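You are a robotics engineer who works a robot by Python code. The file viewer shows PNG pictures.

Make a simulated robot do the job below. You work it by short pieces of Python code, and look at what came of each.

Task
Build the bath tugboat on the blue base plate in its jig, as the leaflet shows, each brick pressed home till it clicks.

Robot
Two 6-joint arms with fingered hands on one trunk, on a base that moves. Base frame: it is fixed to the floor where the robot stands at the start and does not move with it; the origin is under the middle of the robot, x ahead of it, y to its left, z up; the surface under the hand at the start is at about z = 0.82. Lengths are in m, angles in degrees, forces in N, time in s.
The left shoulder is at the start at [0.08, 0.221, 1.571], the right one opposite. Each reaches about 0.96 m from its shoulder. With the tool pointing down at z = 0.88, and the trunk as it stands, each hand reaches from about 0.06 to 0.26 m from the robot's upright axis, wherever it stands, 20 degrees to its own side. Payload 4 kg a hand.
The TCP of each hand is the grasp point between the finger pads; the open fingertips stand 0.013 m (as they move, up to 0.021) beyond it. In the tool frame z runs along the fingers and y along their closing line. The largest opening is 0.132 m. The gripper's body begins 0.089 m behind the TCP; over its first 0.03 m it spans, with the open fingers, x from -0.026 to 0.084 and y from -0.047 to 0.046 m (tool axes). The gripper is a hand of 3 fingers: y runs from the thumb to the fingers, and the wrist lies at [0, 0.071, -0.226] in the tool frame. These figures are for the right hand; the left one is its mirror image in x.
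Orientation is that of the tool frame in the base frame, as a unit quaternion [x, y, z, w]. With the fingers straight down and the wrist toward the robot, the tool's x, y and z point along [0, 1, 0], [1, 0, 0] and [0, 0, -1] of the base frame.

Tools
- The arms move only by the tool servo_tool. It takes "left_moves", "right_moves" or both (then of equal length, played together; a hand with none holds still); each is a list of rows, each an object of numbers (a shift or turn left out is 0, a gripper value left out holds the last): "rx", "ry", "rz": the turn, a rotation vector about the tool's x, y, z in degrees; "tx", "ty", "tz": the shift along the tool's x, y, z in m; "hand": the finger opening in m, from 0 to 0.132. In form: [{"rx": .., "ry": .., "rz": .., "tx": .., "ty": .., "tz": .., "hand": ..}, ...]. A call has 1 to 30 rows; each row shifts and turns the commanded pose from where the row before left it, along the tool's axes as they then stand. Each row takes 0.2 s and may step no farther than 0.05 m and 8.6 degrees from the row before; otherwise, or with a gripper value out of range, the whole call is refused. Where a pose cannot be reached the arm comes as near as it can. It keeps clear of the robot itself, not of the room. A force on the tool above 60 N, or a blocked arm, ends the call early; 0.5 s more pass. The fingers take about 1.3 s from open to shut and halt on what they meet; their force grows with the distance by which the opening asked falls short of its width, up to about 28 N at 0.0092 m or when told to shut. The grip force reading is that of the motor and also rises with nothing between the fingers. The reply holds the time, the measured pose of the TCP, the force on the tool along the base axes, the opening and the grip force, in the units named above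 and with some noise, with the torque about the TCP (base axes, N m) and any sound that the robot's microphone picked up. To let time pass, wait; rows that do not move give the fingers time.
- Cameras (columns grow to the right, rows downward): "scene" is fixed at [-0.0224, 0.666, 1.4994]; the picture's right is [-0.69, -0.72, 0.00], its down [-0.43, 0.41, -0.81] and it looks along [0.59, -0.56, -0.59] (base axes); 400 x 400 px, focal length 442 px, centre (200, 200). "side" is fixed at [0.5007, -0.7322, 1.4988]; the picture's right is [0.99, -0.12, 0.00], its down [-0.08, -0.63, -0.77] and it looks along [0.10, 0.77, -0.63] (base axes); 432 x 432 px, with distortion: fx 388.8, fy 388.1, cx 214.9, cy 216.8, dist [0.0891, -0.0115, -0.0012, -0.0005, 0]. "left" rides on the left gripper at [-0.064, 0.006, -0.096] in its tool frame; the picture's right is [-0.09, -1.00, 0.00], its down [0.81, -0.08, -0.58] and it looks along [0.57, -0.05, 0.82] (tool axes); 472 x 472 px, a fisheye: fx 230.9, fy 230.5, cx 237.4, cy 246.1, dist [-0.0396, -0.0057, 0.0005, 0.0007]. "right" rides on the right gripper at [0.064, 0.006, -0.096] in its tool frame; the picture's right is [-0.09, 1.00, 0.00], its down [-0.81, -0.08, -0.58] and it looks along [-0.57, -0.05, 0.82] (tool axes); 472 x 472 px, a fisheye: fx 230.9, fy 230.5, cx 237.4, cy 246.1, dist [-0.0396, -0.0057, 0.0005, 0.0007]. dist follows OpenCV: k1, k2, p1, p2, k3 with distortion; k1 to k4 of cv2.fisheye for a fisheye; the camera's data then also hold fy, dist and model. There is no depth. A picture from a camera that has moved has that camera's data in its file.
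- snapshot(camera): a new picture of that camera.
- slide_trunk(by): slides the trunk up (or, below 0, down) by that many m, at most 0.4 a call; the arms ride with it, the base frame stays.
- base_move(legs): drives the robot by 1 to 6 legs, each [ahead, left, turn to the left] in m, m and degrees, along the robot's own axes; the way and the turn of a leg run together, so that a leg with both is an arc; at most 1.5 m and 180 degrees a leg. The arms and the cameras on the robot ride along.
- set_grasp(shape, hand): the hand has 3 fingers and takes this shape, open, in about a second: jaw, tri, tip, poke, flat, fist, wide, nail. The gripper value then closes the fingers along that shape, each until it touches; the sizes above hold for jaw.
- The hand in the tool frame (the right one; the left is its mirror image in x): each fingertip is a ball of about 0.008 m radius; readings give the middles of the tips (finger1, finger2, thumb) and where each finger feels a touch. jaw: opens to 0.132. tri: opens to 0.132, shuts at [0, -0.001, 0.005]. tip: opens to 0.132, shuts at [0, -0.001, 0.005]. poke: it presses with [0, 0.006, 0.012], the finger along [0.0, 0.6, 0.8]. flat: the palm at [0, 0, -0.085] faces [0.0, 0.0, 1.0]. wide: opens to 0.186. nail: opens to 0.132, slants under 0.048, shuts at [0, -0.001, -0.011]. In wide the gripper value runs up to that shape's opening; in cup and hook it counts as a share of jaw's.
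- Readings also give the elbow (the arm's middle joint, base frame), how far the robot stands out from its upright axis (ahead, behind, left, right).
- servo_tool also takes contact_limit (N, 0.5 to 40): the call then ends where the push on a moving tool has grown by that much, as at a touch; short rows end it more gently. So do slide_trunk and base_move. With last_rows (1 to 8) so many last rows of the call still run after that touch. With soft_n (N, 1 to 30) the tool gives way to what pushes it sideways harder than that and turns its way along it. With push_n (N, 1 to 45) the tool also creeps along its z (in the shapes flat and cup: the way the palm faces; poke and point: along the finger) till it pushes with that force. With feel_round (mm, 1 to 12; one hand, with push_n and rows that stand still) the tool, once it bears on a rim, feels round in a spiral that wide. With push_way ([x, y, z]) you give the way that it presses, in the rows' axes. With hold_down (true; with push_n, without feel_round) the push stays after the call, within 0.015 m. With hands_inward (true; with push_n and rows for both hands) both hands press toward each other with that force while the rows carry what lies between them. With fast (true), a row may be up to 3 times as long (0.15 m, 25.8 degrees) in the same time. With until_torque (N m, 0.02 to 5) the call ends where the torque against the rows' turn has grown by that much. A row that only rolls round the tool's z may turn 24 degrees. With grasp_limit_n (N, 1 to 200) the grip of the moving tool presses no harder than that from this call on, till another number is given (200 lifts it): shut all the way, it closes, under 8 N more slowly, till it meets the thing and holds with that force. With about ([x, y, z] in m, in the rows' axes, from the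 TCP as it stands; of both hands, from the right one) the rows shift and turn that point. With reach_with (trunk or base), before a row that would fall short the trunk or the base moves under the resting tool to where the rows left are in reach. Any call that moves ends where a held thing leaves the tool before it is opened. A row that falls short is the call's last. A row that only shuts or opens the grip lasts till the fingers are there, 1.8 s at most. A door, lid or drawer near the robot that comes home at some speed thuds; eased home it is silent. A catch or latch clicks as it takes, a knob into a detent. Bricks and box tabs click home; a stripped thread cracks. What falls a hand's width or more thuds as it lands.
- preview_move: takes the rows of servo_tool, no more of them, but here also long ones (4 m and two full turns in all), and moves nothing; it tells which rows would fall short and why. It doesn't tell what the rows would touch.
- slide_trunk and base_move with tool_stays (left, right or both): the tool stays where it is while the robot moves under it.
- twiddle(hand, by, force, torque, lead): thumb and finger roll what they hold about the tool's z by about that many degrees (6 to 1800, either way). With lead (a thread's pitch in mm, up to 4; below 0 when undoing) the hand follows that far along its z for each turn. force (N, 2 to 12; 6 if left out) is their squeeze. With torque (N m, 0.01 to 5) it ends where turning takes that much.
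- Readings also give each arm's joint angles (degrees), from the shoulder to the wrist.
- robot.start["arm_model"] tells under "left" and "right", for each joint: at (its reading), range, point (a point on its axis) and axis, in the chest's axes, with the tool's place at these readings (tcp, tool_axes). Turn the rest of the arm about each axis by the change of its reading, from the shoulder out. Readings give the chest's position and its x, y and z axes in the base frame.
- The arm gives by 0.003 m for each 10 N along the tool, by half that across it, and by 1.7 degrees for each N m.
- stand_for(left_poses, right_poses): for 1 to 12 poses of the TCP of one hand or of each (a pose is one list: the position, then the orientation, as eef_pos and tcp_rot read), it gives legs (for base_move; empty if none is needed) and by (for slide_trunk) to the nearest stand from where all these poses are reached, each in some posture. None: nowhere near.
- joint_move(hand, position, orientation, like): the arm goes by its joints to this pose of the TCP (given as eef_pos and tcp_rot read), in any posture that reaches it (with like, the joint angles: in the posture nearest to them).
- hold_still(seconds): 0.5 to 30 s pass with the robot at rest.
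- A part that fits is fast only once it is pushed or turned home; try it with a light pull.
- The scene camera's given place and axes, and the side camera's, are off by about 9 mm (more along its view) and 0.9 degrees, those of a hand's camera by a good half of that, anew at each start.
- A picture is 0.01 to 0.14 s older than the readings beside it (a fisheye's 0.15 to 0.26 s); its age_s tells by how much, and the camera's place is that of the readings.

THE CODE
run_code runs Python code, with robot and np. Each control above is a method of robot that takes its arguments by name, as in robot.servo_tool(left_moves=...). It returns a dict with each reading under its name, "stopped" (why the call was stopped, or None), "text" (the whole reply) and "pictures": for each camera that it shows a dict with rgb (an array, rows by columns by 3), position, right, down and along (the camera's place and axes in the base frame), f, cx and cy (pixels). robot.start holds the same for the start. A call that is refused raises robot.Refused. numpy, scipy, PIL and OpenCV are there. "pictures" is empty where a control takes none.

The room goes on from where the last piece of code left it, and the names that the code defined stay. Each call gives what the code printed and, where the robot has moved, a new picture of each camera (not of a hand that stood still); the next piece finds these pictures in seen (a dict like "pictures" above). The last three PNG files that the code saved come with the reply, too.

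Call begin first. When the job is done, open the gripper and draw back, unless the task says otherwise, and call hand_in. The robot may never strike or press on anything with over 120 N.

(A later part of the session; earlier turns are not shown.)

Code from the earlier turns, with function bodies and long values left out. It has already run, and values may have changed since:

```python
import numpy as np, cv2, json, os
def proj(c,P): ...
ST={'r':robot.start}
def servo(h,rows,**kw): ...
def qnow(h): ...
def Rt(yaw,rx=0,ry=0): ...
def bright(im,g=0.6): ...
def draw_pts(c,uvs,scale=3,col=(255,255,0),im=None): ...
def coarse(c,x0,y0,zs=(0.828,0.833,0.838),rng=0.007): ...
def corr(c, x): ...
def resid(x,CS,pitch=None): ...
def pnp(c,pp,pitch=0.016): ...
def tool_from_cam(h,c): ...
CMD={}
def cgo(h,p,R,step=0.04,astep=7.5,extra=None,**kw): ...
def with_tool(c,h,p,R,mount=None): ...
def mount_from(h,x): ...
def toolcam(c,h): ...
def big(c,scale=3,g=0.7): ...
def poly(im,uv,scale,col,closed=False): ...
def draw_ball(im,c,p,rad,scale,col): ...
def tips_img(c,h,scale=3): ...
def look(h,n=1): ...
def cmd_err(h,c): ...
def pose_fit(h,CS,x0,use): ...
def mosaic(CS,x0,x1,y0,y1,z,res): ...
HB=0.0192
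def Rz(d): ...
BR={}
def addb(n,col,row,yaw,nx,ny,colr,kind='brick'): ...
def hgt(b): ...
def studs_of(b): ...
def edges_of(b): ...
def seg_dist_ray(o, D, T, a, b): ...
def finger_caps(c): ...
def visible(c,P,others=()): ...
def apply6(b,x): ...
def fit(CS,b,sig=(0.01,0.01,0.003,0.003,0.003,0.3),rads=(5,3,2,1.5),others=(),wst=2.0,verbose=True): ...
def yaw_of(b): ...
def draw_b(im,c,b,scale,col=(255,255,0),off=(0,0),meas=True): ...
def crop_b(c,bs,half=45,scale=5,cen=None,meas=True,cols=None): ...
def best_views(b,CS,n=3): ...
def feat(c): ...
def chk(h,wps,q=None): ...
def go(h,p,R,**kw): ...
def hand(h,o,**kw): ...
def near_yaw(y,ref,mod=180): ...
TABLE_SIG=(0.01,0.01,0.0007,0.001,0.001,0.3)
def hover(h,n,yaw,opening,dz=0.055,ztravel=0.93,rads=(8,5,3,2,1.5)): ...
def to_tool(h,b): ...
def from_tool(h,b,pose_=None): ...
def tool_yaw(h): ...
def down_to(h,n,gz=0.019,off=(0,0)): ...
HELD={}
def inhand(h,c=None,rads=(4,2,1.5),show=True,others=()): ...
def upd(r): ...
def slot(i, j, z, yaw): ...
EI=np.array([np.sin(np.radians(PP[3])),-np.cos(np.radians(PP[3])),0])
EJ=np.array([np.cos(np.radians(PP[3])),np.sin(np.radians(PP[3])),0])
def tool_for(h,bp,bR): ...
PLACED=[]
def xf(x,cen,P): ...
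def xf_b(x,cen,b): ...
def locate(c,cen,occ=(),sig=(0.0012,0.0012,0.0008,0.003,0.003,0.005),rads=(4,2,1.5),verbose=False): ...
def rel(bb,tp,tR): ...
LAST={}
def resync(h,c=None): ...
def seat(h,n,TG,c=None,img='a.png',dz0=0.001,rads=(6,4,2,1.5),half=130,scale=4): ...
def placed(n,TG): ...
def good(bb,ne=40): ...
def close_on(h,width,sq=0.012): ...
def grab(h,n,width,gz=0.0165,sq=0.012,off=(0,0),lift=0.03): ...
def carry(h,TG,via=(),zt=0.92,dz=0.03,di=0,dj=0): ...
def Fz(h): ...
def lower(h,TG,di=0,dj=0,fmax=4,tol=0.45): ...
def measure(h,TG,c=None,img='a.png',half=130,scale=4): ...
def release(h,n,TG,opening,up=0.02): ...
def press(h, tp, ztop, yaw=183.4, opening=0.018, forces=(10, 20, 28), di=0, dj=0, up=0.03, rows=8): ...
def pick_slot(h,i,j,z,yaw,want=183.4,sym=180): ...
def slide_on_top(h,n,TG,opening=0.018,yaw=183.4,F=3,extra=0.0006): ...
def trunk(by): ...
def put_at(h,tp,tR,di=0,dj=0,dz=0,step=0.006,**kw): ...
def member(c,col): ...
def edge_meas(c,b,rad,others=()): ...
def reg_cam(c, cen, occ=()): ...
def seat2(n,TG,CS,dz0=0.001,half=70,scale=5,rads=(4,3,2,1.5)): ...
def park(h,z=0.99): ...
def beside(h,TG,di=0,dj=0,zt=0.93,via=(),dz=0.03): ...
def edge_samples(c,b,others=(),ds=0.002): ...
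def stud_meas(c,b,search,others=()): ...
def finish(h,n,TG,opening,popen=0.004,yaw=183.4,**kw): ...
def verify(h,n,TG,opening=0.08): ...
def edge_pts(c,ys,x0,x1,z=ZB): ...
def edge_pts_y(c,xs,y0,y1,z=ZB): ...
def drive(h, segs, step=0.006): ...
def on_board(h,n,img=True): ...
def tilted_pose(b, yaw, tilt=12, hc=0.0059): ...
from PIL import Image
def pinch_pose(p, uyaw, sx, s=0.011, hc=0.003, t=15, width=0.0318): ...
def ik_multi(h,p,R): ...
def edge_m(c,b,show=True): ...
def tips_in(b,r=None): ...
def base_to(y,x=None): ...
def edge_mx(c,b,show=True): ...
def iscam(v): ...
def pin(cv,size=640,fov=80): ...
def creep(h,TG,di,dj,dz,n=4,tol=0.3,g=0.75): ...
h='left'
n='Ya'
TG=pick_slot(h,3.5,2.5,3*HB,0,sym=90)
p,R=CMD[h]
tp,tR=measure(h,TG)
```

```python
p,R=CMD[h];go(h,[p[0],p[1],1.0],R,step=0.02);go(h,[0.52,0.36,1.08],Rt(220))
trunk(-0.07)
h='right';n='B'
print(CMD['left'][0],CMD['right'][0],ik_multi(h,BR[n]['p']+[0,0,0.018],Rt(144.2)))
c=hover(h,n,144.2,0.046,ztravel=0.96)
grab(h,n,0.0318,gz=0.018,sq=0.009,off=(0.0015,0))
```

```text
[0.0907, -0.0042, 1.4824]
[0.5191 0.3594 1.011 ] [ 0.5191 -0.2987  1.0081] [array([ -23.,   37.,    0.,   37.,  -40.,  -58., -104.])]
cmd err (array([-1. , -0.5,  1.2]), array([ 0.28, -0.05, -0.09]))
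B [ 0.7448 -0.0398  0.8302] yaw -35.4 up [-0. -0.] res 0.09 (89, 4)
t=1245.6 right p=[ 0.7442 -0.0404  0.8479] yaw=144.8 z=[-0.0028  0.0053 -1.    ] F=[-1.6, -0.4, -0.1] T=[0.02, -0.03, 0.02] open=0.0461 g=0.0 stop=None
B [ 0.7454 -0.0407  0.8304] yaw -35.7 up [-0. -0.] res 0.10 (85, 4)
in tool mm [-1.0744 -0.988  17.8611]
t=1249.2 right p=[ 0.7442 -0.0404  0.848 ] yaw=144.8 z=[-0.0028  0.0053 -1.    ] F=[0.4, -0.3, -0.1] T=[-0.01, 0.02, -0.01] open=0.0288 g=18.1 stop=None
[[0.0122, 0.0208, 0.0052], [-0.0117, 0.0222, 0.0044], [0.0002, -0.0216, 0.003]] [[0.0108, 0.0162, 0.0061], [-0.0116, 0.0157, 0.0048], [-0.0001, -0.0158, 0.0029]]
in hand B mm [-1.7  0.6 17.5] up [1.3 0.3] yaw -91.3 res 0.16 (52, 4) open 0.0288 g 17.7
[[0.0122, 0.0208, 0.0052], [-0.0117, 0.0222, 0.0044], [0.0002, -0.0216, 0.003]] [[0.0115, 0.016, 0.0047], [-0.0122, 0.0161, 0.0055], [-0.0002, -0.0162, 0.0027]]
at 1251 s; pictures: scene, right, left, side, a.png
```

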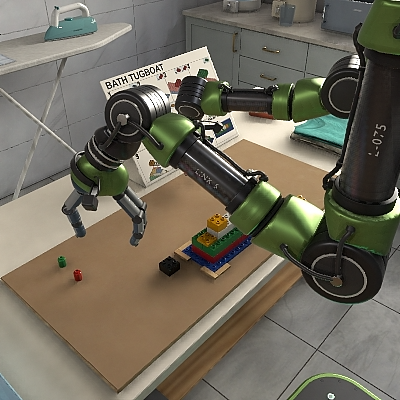

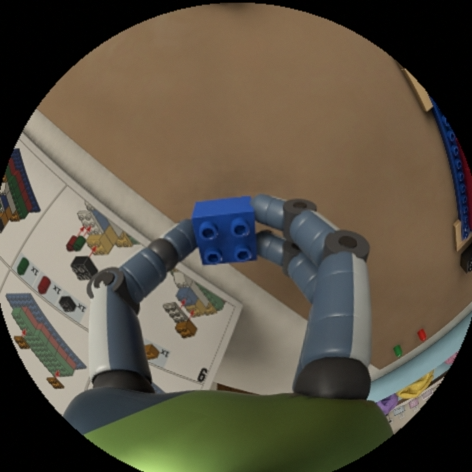

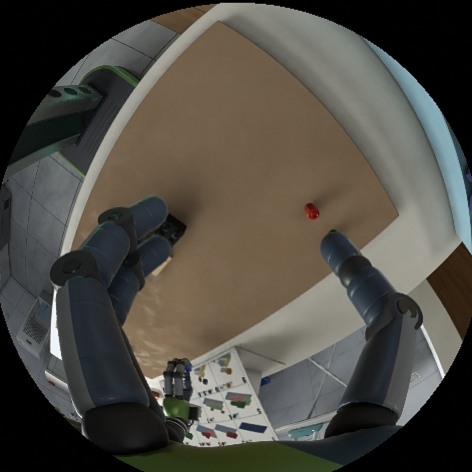

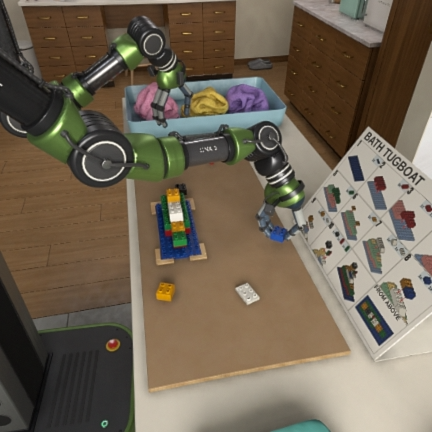

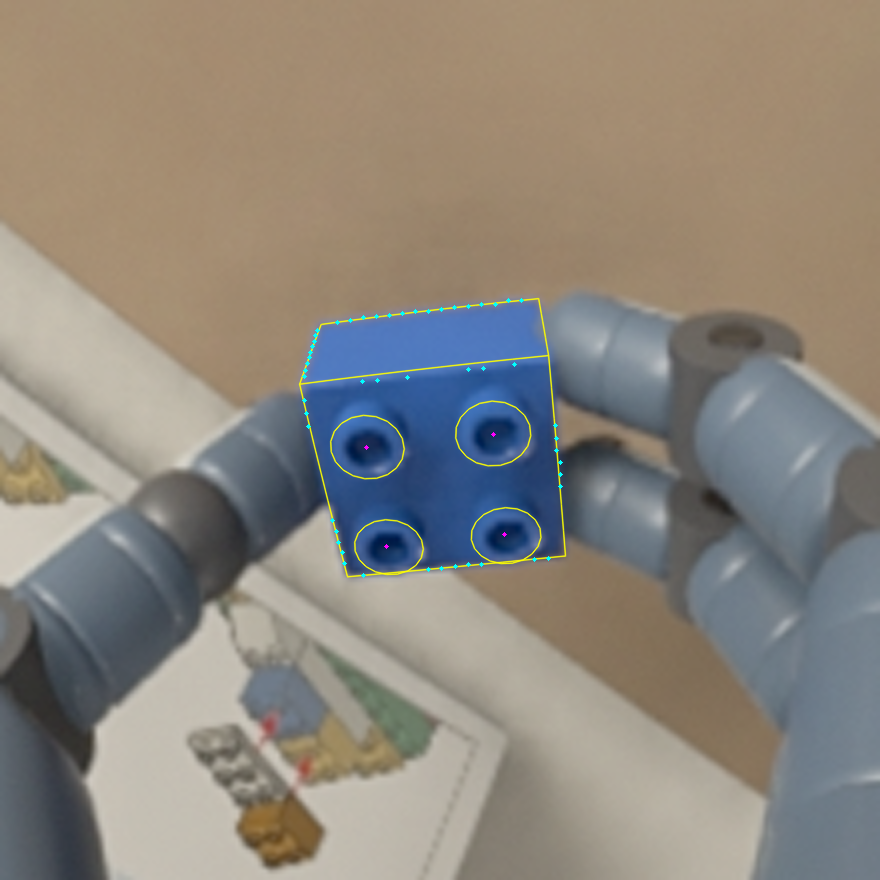

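```python
TG=pick_slot(h,5.5,2.5,3*HB,0,sym=90)
p,R=CMD[h];go(h,[p[0]-0.05,p[1],0.91],R,step=0.015)
beside(h,TG,di=1,zt=0.965,dz=0.032)
print(ST['r'].get(h+'_touch'))
```

```text
off slot [ 1.9 -0.1 34.6] rot [ 1.1  1.1 -1.2] F [-0.1 -0.2  0.2] | hand [-1.4  0.2 16.5] g 16.0 0.18 (50, 4) | ref [ 0.6 -0.4 -1.5] 28 264 0.12
off slot [ 2.07  0.62 24.41] rot [ 0.2  0.2 -0. ] F [-0.1  0.3 -0. ] | hand [-1.3  0.1 16.2] g 16.2 0.12 (51, 4) | ref [-0.  -0.4 -0.7] 30 265 0.15
off slot [ 2.06 -0.57 14.5 ] rot [-0.6 -0.2  0.2] F [ 0.1  0.4 -0.2] | hand [-1.2  0.3 16.3] g 16.6 0.08 (53, 4) | ref [ 0.4  0.  -1.3] 28 284 0.13
off slot [-0.02  0.28  5.67] rot [0.5 0.  0.2] F [ 0.   0.  -0.3] | hand [-1.3  0.2 16.4] g 16.4 0.08 (54, 4) | ref [ 0.2 -0.1 -0.8] 31 282 0.14
off slot [0.38 0.29 4.79] rot [-2.8  1.4  0. ] F [ 0.1 -0.1  1.3] | hand [-1.5 -0.3 16. ] g 15.9 0.17 (53, 4) | ref [ 0.4  0.3 -2.1] 30 279 0.15
off slot [0.38 0.2  4.82] rot [-2.9  2.6  0.2] F [-0.6 -0.3  3.2] | hand [-1.6 -0.  15.7] g 15.8 0.15 (59, 4) | ref [ 0.2  0.4 -3. ] 31 281 0.15
[[0.0116, 0.0143, 0.0038], [-0.0124, 0.0144, 0.0039], [-0.0002, -0.0167, 0.0041]]
at 1266 s; pictures: scene, right, side, a.png
```

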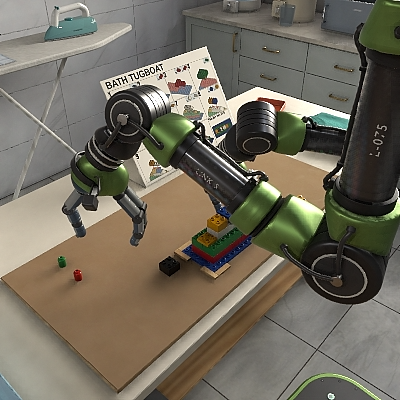

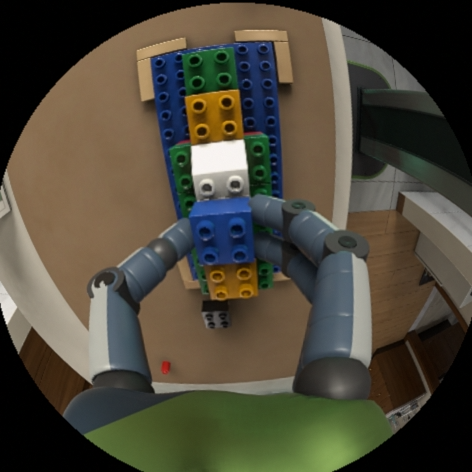

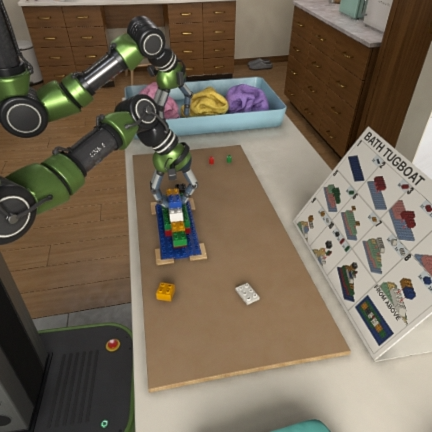

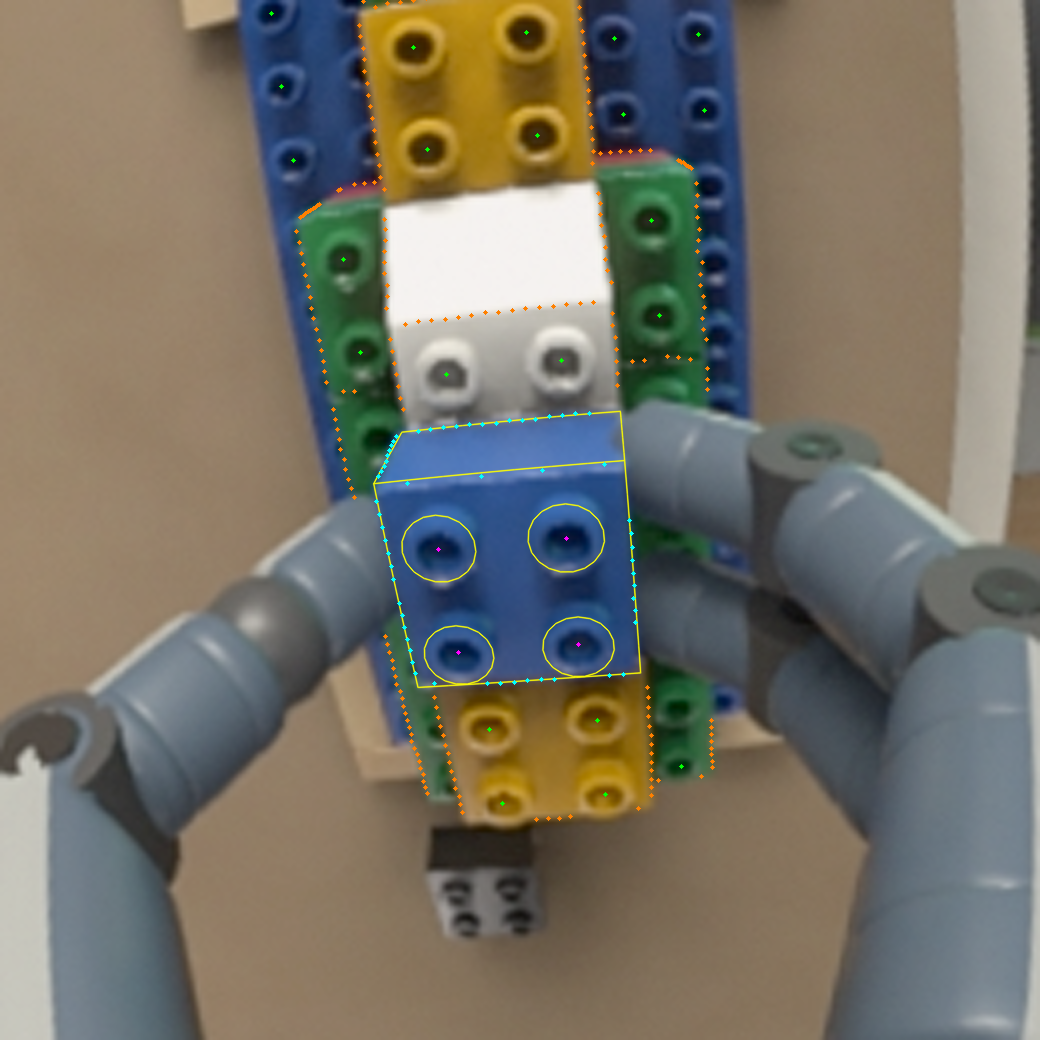

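```python
go(h,CMD[h][0]+[0,0,0.004],CMD[h][1],step=0.002);servo(h,[{},{}]);tp,tR=measure(h,TG)
put_at(h,tp,tR,di=0.0001,dj=-0.0002,dz=0.0068,step=0.003);servo(h,[{},{}]);tp,tR=measure(h,TG)
creep(h,TG,0.0,-0.2,5.6,n=3,tol=0.35,g=0.6)
for k in range(4):
    d=LAST['d']
    go(h,CMD[h][0]-[0,0,0.001]-0.4e-3*(d[0]*EI+(d[1]+0.2)*EJ),CMD[h][1]);servo(h,[{},{}]);measure(h,TG)
    if Fz(h)>1.5 or LAST['d'][2]<3.5 or np.abs(LAST['a'][:2]).max()>2.5: break
```

```text
off slot [ 0.35 -0.36  6.52] rot [-3.5  0.5  0.4] F [-0.2 -0.   0.2] | hand [-1.3  0.1 16.2] g 15.7 0.10 (46, 4) | ref [ 0.7  0.1 -1.2] 31 283 0.15
off slot [ 0.32 -0.27  6.98] rot [-0.1 -0.2  0. ] F [-0.1  0.2 -0.3] | hand [-1.3  0.2 16.3] g 15.8 0.16 (47, 4) | ref [ 0.6  0.3 -1.5] 29 242 0.14
off slot [-0.4  -0.65  5.37] rot [ 0.2  0.  -0.1] F [ 0.3 -0.1  0. ] | hand [-1.4  0.2 16.2] g 17.0 0.11 (49, 4) | ref [ 1.  -0.2 -1.2] 29 263 0.17
off slot [0.31 0.58 5.58] rot [ 0.7 -0.1 -0.4] F [ 0.2  0.1 -0.4] | hand [-1.4 -0.  16.3] g 16.0 0.14 (50, 4) | ref [ 0.3  0.3 -1.4] 28 246 0.16
off slot [0.28 0.7  5.54] rot [ 1.  -0.1 -0.5] F [0.1 0.  0.2] | hand [-1.4 -0.2 16.4] g 16.8 0.17 (55, 4) | ref [-0.2  0.4 -1.4] 30 246 0.16
off slot [-0.52 -0.9   4.86] rot [ 4.1  0.6 -0.5] F [-0.3  0.2  0.6] | hand [-1.5  0.3 16. ] g 18.5 0.10 (58, 4) | ref [ 0.6 -0.2 -1.3] 30 264 0.17
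at 1277 s; pictures: scene, right, side, a.png
```

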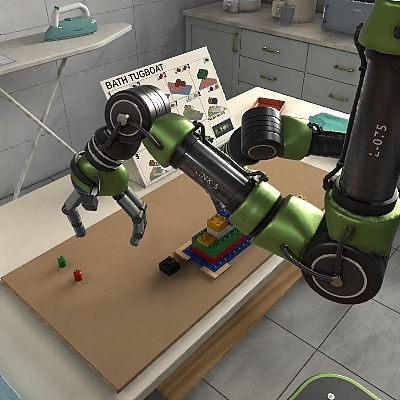

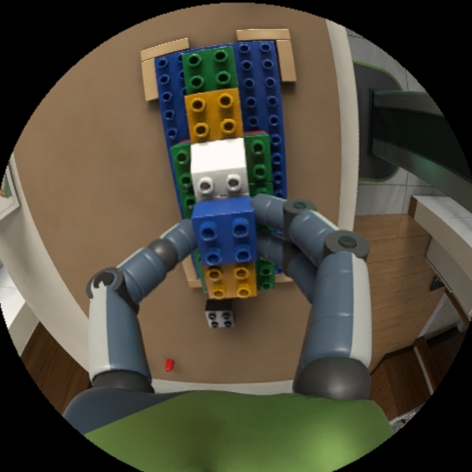

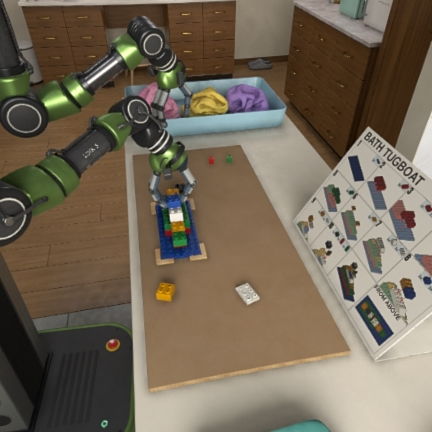

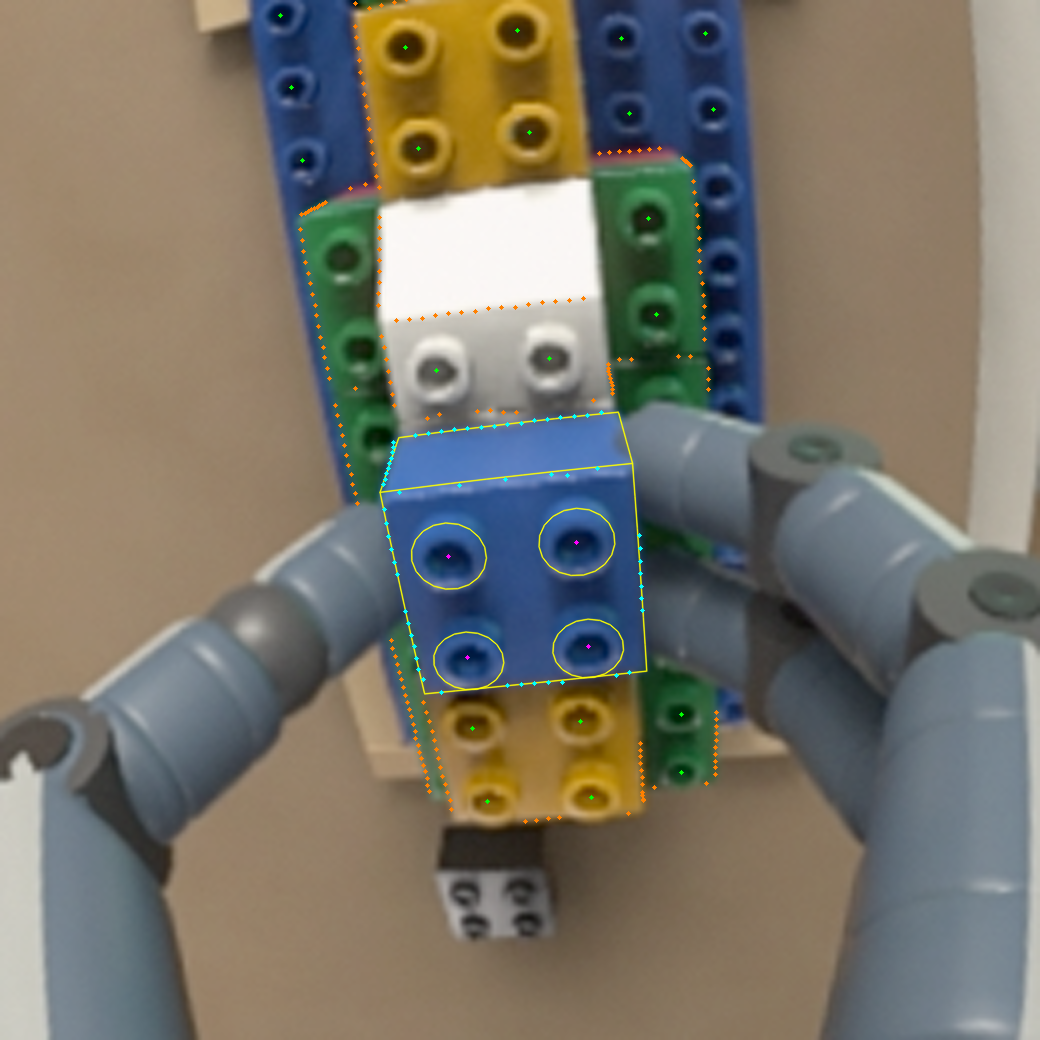

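```python
go(h,CMD[h][0]+[0,0,0.002],CMD[h][1],step=0.002);servo(h,[{},{}]);tp,tR=measure(h,TG)
for k in range(6):
    put_at(h,tp,tR,di=0.0,dj=0.0,dz=0.0056,step=0.003);servo(h,[{},{}]);tp,tR=measure(h,TG)
    d,a=LAST['d'],LAST['a']
    if abs(d[0])<0.45 and abs(d[1])<0.4 and np.abs(a).max()<1.2: break
for k in range(3):
    go(h,CMD[h][0]-[0,0,0.0011],CMD[h][1]);servo(h,[{},{}]);measure(h,TG)
    if Fz(h)>1.2 or LAST['d'][2]<3.7 or np.abs(LAST['a'][:2]).max()>2.5: break
```

```text
off slot [-0.38 -0.54  6.56] rot [ 4.  -0.2 -0.3] F [ 0.1  0.  -0.4] | hand [-1.3  0.4 16. ] g 19.0 0.09 (57, 4) | ref [ 0.2 -0.2 -1.1] 28 260 0.16
off slot [0.51 0.42 5.16] rot [0.  0.1 0. ] F [ 0.  -0.2 -0.2] | hand [-1.4  0.1 15.9] g 19.8 0.10 (56, 4) | ref [ 0.1  0.4 -0.5] 32 279 0.15
off slot [-0.29 -0.06  5.45] rot [-0.   0.1 -0. ] F [-0.1  0.  -0. ] | hand [-1.4  0.1 15.9] g 19.7 0.11 (55, 4) | ref [ 0.1  0.1 -0.4] 32 284 0.15
off slot [-0.26  0.22  4.86] rot [-0.   0.1 -0. ] F [ 0.4  0.  -0.2] | hand [-1.4  0.1 15.9] g 18.9 0.10 (56, 4) | ref [-0.1  0.1 -0.9] 31 282 0.16
off slot [-0.78  0.08  3.96] rot [ 0.1  0.9 -0.3] F [-0.7 -0.5  0.6] | hand [-1.5  0.  15.8] g 20.0 0.10 (55, 4) | ref [ 0.1 -0.3 -1. ] 32 285 0.15
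off slot [-0.76 -0.06  3.65] rot [-2.5  1.   0.1] F [-0.9 -0.1  0.8] | hand [-1.5 -0.1 16. ] g 16.8 0.17 (56, 4) | ref [ 0.3 -0.2 -2. ] 32 287 0.14
at 1286 s; pictures: scene, right, side, a.png
```

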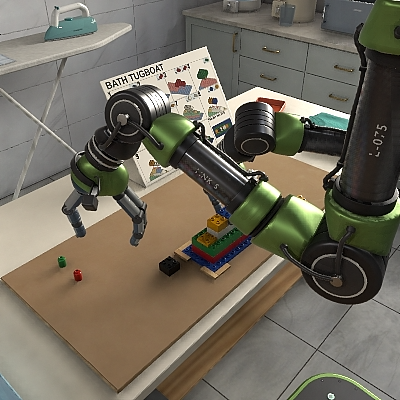

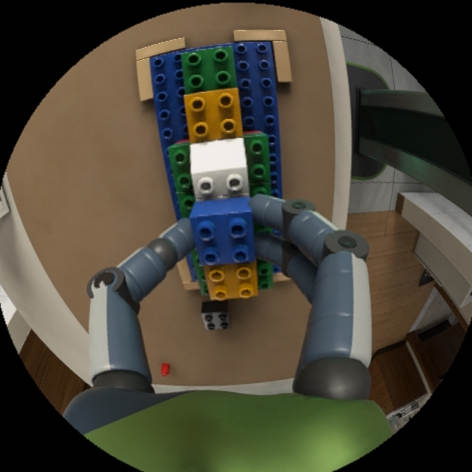

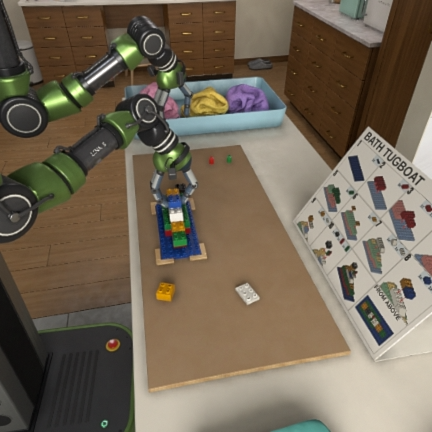

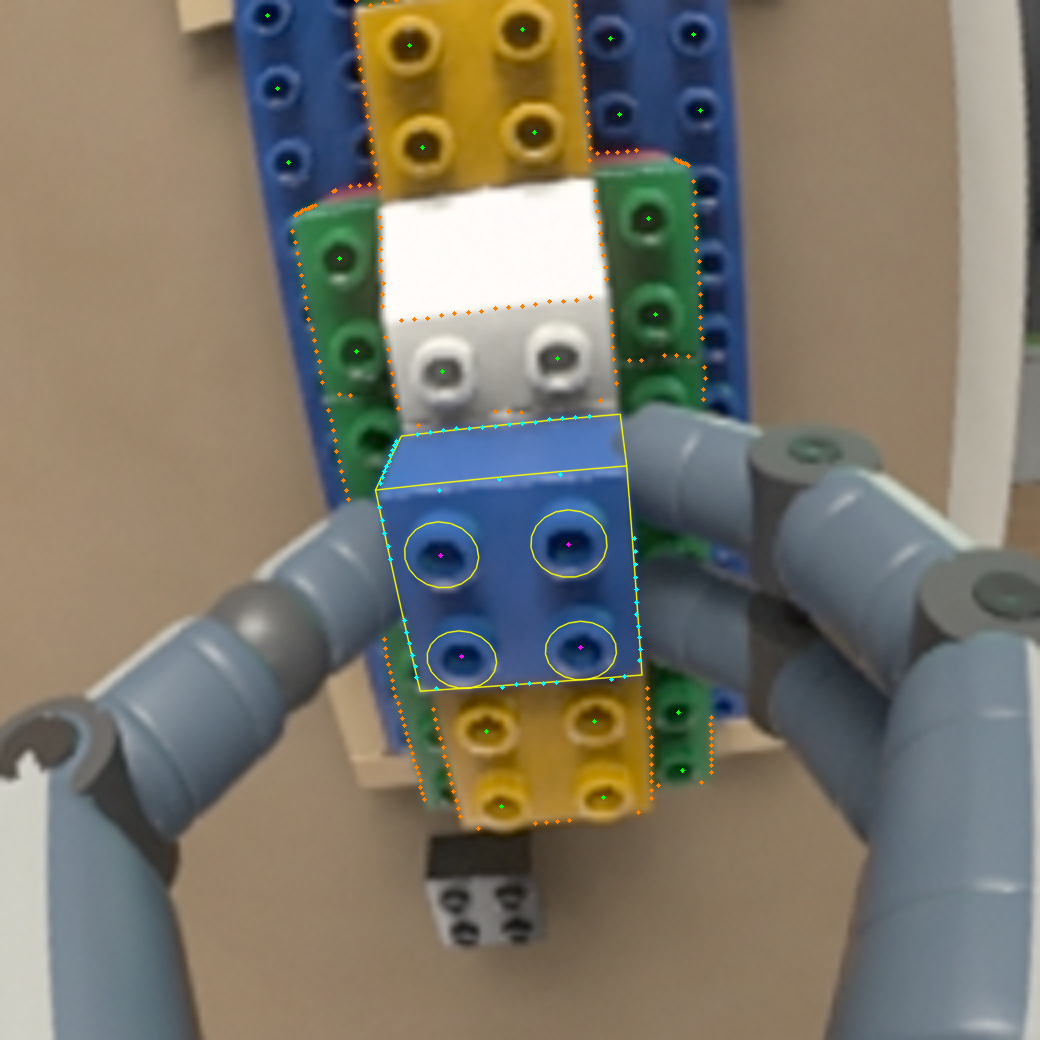

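```python
finish(h,n,TG,0.046,forces=(10,20,28))
print([b['n'] for b in PLACED])
```

```text
t=1287.2 right p=[0.4991 0.0762 0.9133] yaw=-176.9 z=[-0.0368 -0.0505 -0.998 ] F=[-0.1, 0.3, 0.4] T=[-0.03, -0.02, -0.01] open=0.0458 g=0.0 stop=None
B off slot (i,j,z) mm [-0.4  -0.28  4.42] rot [-2.64  1.55  0.02] res 0.15 (74, 4) | ref [ 0.5  0.  -1.1] 34 304 0.16
t=1295.3 right p=[0.4986 0.0753 0.9352] yaw=-176.9 z=[ 0. -0. -1.] F=[0.3, -1.1, 7.2] T=[-0.01, -0.01, -0.03] open=0.0043 g=0.1 stop=None
   [heard] click
t=1297.3 right p=[0.4988 0.0757 0.9346] yaw=-176.9 z=[ 0.0014  0.0015 -1.    ] F=[-2.5, -3.2, 19.1] T=[-0.1, 0.04, -0.02] open=0.0037 g=0.1 stop=None
CLICK
B off slot (i,j,z) mm [ 0.23 -0.26  1.24] rot [-0.38  1.25 -0.03] res 0.12 (60, 4) | ref [ 1.   0.2 -0.8] 36 349 0.14
NOT home
['Ra', 'Rb', 'Rc', 'Rd', 'R3', 'Ga', 'Gb', 'Ge', 'Gd', 'Gc', 'Pb', 'Pa', 'W', 'S', 'Ya', 'B']
at 1301 s; pictures: scene, right, side, a.png
```

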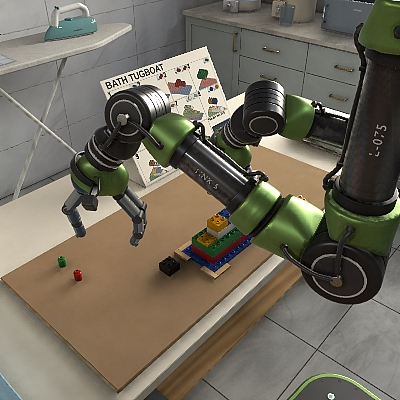

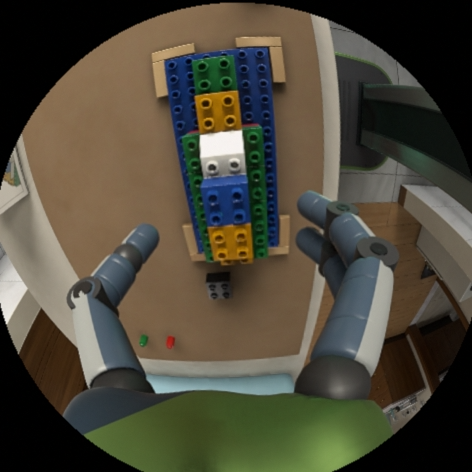

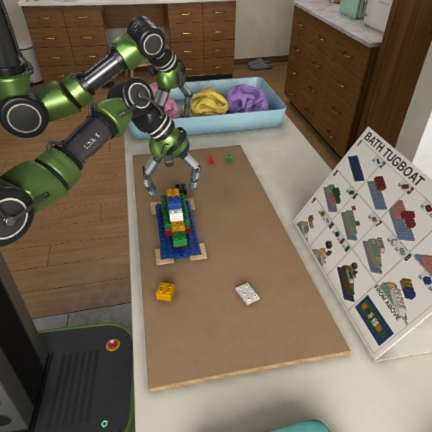

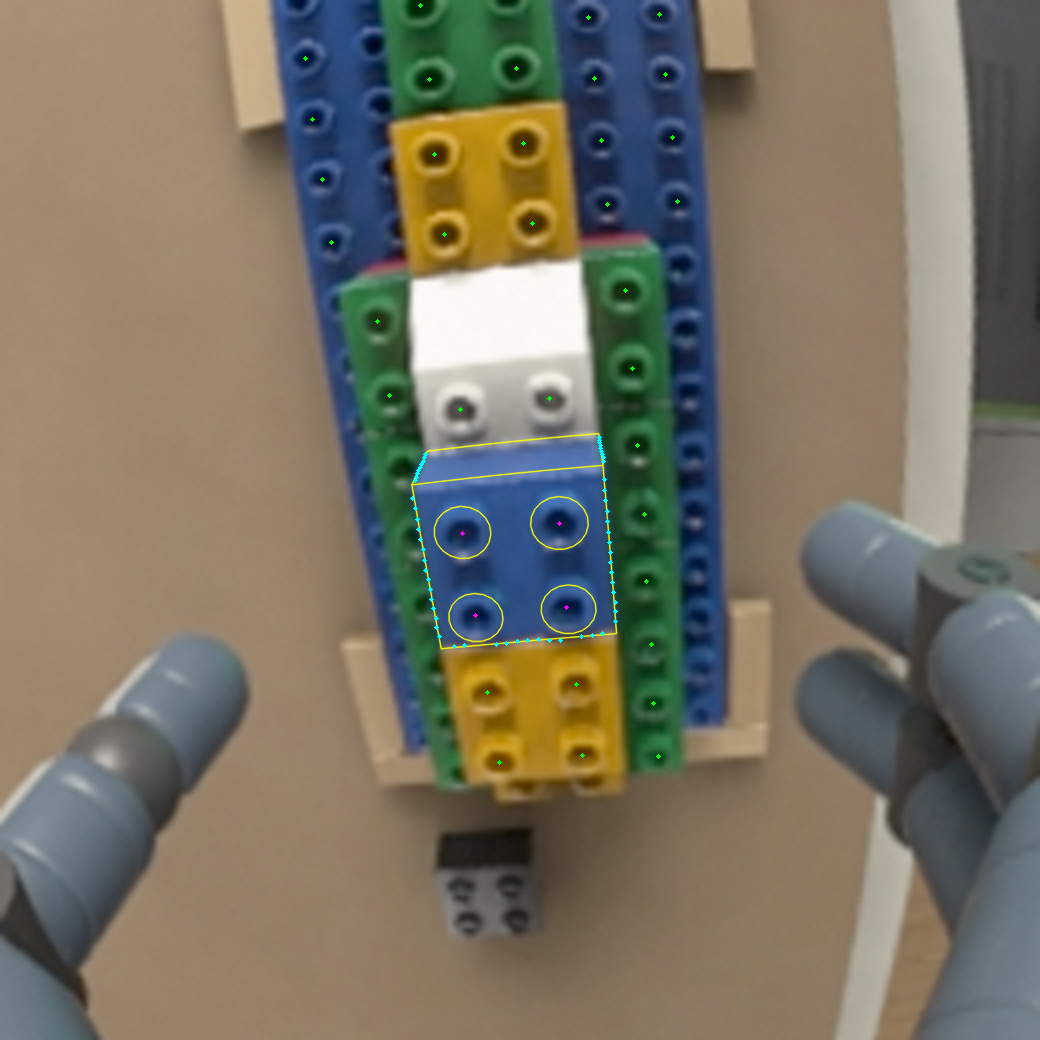

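```python
c1=LAST['c']
go(h,[0.47,0.05,0.975],Rt(150));go(h,[0.455,0.07,0.95],Rt(125,0,-20))
print(np.round(look(h)['along'],2),qnow(h))
c2=look(h,3)
tp,tR=seat(h,n,TG,c=c2,dz0=0.0,rads=(4,3,2,1.5),img='b.png')
cen=proj(c2,TG[0])[0].astype(int)
Image.fromarray(bright(c2['rgb'],0.8)[max(0,cen[1]-80):cen[1]+80,max(0,cen[0]-100):cen[0]+100]).resize((1200,960),Image.LANCZOS).save('a.png')
```

```text
[ 0.7   0.44 -0.56] [ -59.6   -3.1    0.   109.   -45.5 -102.5  -69.9]
B off slot (i,j,z) mm [-0.61  0.51 -0.78] rot [-0.79  0.97  0.59] res 0.09 (41, 2) | ref [ 0.5  0.  -1.4] 29 553 0.13
at 1306 s; pictures: scene, right, side, b.png, a.png
```

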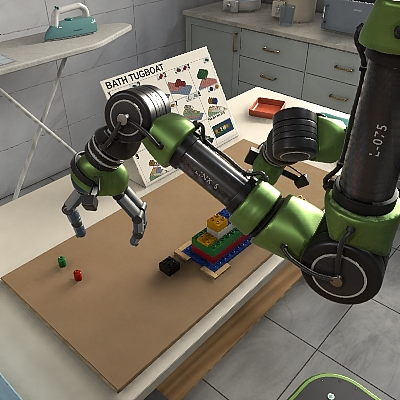

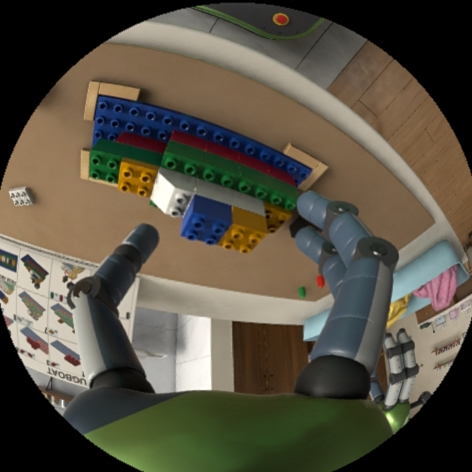

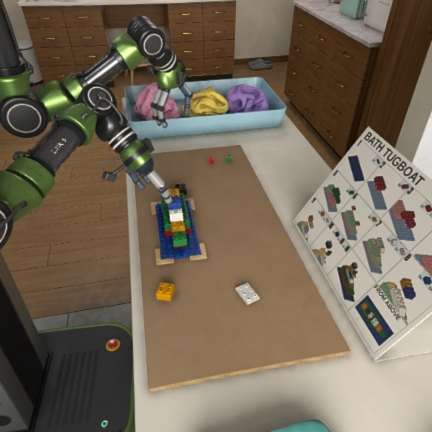

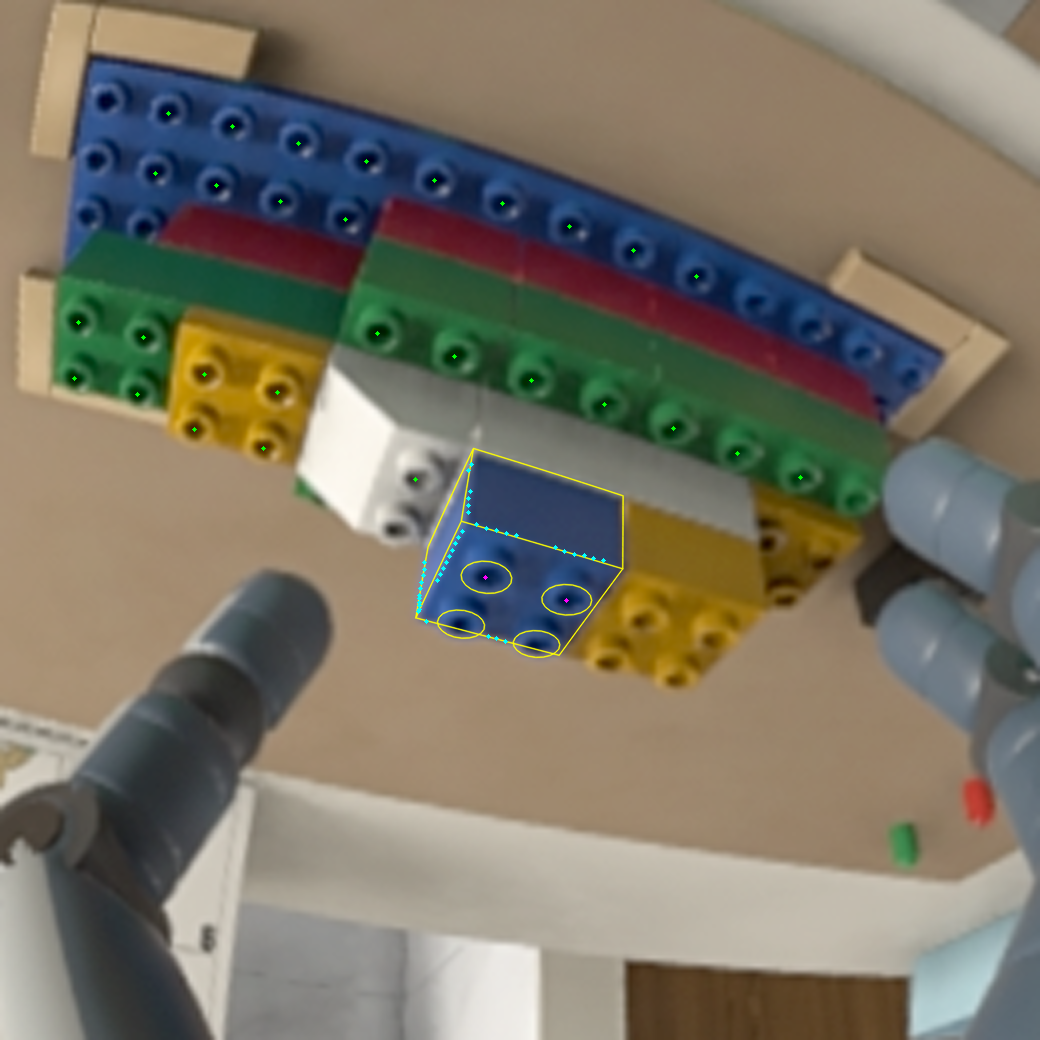

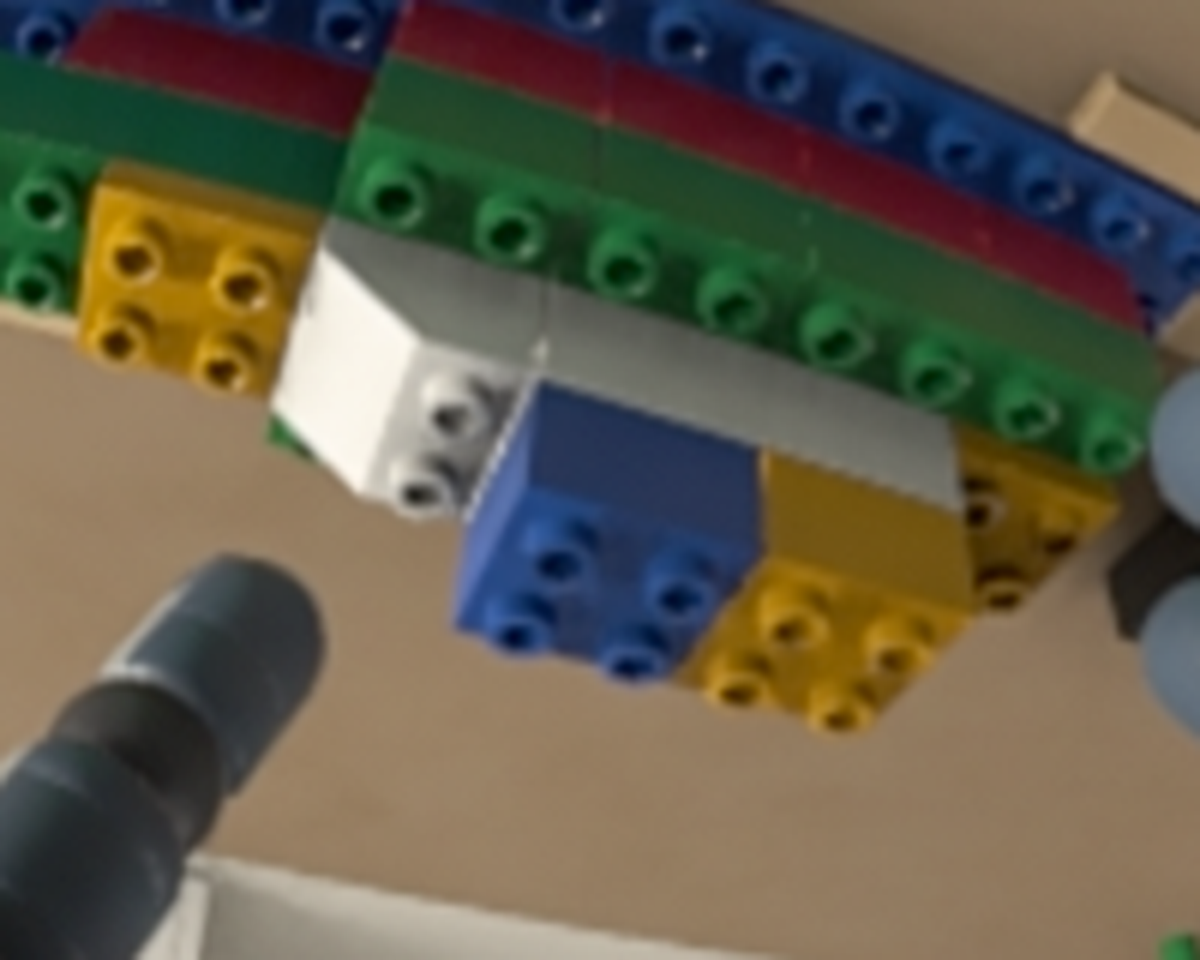

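```python
go(h,[0.46,0.03,0.985],Rt(145));go(h,[0.58,-0.15,0.96],Rt(120))
n='WP'
c=hover(h,n,112.2,0.066,ztravel=0.93)
c=down_to(h,n,0.0185,off=(0,-0.006));HELD[h]=to_tool(h,BR[n]);print(ST['r'].get(h+'_touch'))
Image.fromarray(crop_b(c,[BR[n]],110,4)).save('a.png')
```

```text
cmd err (array([ 1.9,  0.7, -0.6]), array([ 0.39, -0.22,  0.16]))
WP [ 0.6401 -0.1832  0.8313] yaw 112.2 up [-0. -0.] res 0.14 (98, 6)
t=1313.7 right p=[ 0.6452 -0.1873  0.8481] yaw=112.5 z=[ 0.0028  0.0067 -1.    ] F=[-0.7, -0.1, 0.4] T=[0.01, 0.03, 0.02] open=0.0652 g=0.1 stop=None
WP [ 0.6399 -0.1834  0.832 ] yaw 112.2 up [ 0. -0.] res 0.14 (93, 6)
in tool mm [ 0.2157  5.954  17.8244]
None
at 1314 s; pictures: scene, right, side, a.png
```

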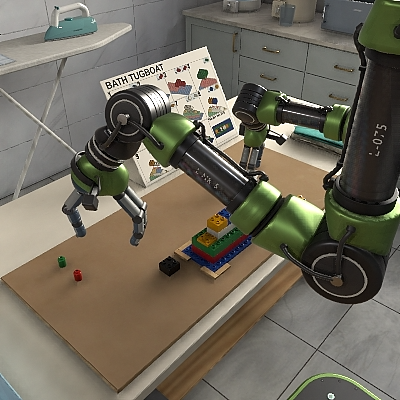

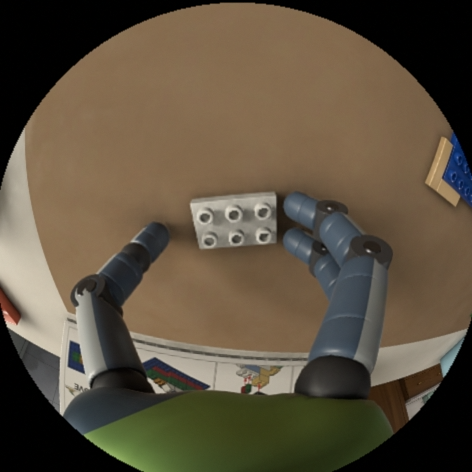

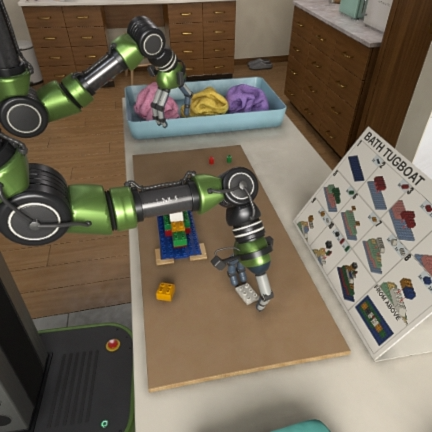

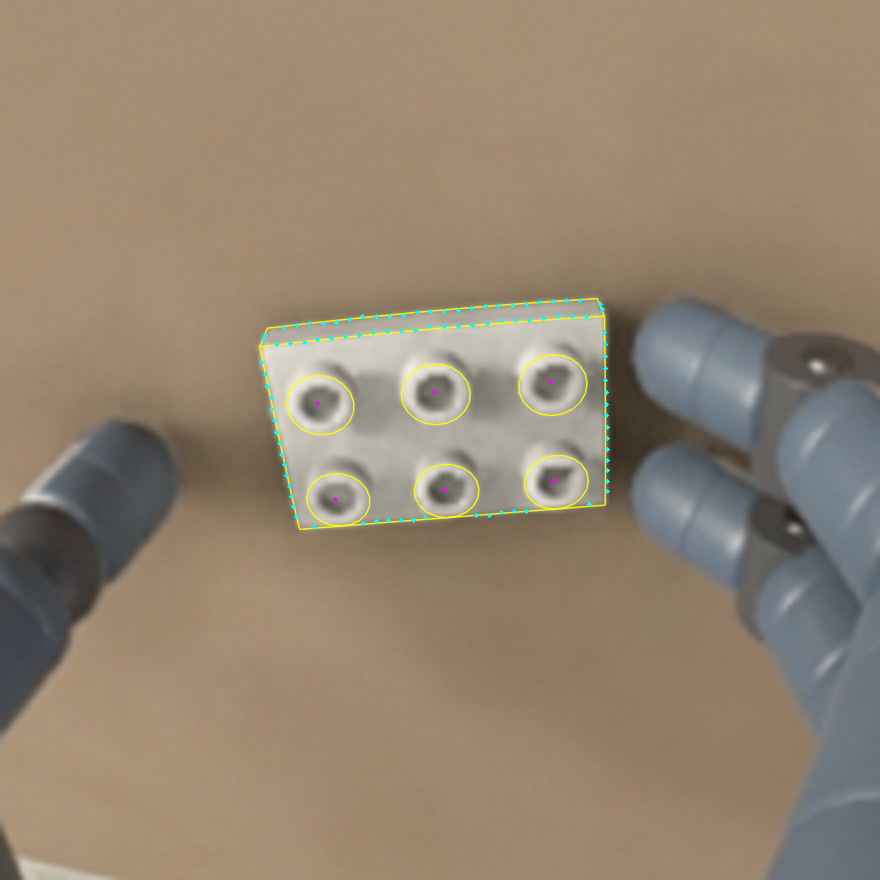

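```python
resync(h)
c=look(h);BR[n]=fit([c],BR[n],TABLE_SIG,rads=(8,5,3,2,1.5));HELD[h]=to_tool(h,BR[n])
drive(h,[(0.007,0)],step=0.003);HELD[h]['p'][1]=0.010
c=on_board(h,n,img=False)
for k in range(2):
    drive(h,[(0.035,(94.3-tool_yaw(h))/(2-k))],step=0.005);c=on_board(h,n,img=False)
    assert abs(HELD[h]['p'][0])<0.005
drive(h,[(0.035,0)],step=0.005);c=on_board(h,n,img=False)
drive(h,[(0.025,0)],step=0.005);c=on_board(h,n,img=False)
m,k=edge_m(c,BR[n])
```

```text
WP [ 0.6419 -0.182   0.8313] yaw 112.4 up [ 0. -0.] res 0.13 (92, 6)
t=1316.1 right p=[ 0.6473 -0.1926  0.8488] yaw=112.3 z=[-0.0043  0.0012 -1.    ] F=[-1.0, -0.4, 0.2] T=[0.0, 0.0, -0.03] open=0.0653 g=0.0 stop=None
WP [ 0.6423 -0.1836  0.8309] yaw 112.1 up [-0. -0.] res 0.13 (79, 6)
in tool [ 0.5233 11.4869 17.8655] 90.17395098762948
t=1318.6 right p=[ 0.6578 -0.2257  0.8486] yaw=103.6 z=[-0.0013 -0.0062 -1.    ] F=[-0.9, -0.3, -0.9] T=[0.03, 0.02, 0.02] open=0.0662 g=0.0 stop=None
WP [ 0.6547 -0.2154  0.8298] yaw 103.6 up [-0. -0.] res 0.13 (78, 5)
in tool [ 0.3453 12.3429 18.8953] 89.69765944210052
t=1321.2 right p=[ 0.6641 -0.2617  0.8491] yaw=94.5 z=[-0.0039 -0.0022 -1.    ] F=[-0.6, -0.3, 0.4] T=[0.02, 0.03, -0.01] open=0.0662 g=0.1 stop=None
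WP [ 0.6682 -0.2506  0.8225] yaw 95.7 up [0. 0.] res 0.21 (57, 2)
in tool [-5.8959 10.8224 26.2054] 88.63874782380822
Traceback (most recent call last):
  File "code176", line 8, in <module>
    assert abs(HELD[h]['p'][0])<0.005
           ^^^^^^^^^^^^^^^^^^^^^^^^^^
AssertionError
at 1322 s; pictures: scene, right, side
```

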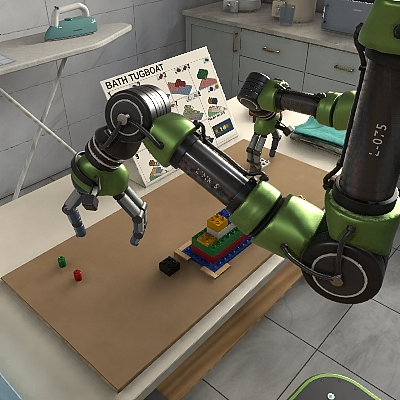

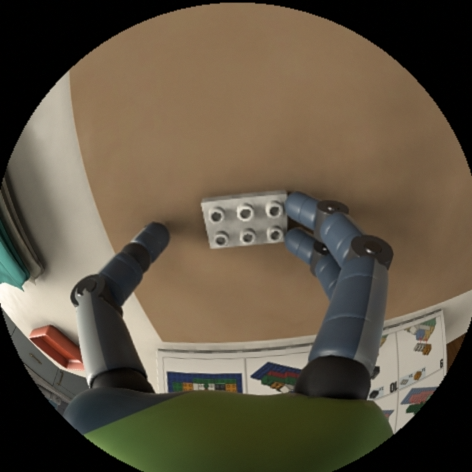

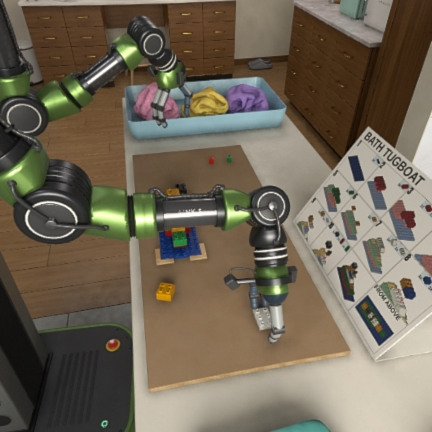

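```python
def on_board2(h,n,zb=0.8305):
    c=look(h);best=None
    for dy in (0,0.0015,-0.0015):
        t=dict(HELD[h]);t['p']=t['p']+[0,dy,0];b0=from_tool(h,t);b0['R']=Rz(yaw_of(b0));b0['p'][2]=zb
        bb=fit([c],b0,(0.004,0.004,0.0006,0.001,0.001,0.1),rads=(4,3,2,1.5),verbose=False)
        sc=bb['nm'][0]+10*bb['nm'][1]-100*bb['res']
        if best is None or sc>best[0]: best=(sc,bb)
    bb=best[1];BR[n]=bb;HELD[h]=to_tool(h,bb);print(np.round(bb['p'],4),'yaw %.1f'%yaw_of(bb),'res %.2f'%bb['res'],bb['nm'],'in tool',np.round(HELD[h]['p']*1000,1))
    return c
HELD[h]['p']=np.array([0.0003,0.0115,0.018])
c=on_board2(h,n)
assert abs(HELD[h]['p'][0])<0.004
drive(h,[(0.035,0)],step=0.005);c=on_board2(h,n)
drive(h,[(0.035,0)],step=0.005);c=on_board2(h,n)
m,k=edge_m(c,BR[n])
```

```text
[ 0.6622 -0.2496  0.8304] yaw 95.6 res 0.11 (78, 5) in tool [ 0.1 12.3 18.3]
t=1324.7 right p=[ 0.666  -0.2969  0.8494] yaw=94.6 z=[-0.0059 -0.0022 -1.    ] F=[-0.4, -0.4, -0.6] T=[0.0, -0.02, 0.02] open=0.0661 g=0.0 stop=None
[ 0.6642 -0.2846  0.8302] yaw 94.4 res 0.10 (79, 5) in tool [ 0.7 12.3 18.5]
t=1327.3 right p=[ 0.6682 -0.3304  0.8499] yaw=94.5 z=[-0.006  -0.0002 -1.    ] F=[0.4, -0.6, -0.2] T=[0.0, 0.0, 0.01] open=0.0663 g=0.1 stop=None
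[ 0.6666 -0.3185  0.8302] yaw 93.7 res 0.10 (76, 4) in tool [ 0.9 13.2 18.5]
edge y -0.3479 dir 3.9  centre inside by 29.3 mm; yaw 93.7 17 17 0.2
at 1328 s; pictures: scene, right, side, a.png
```

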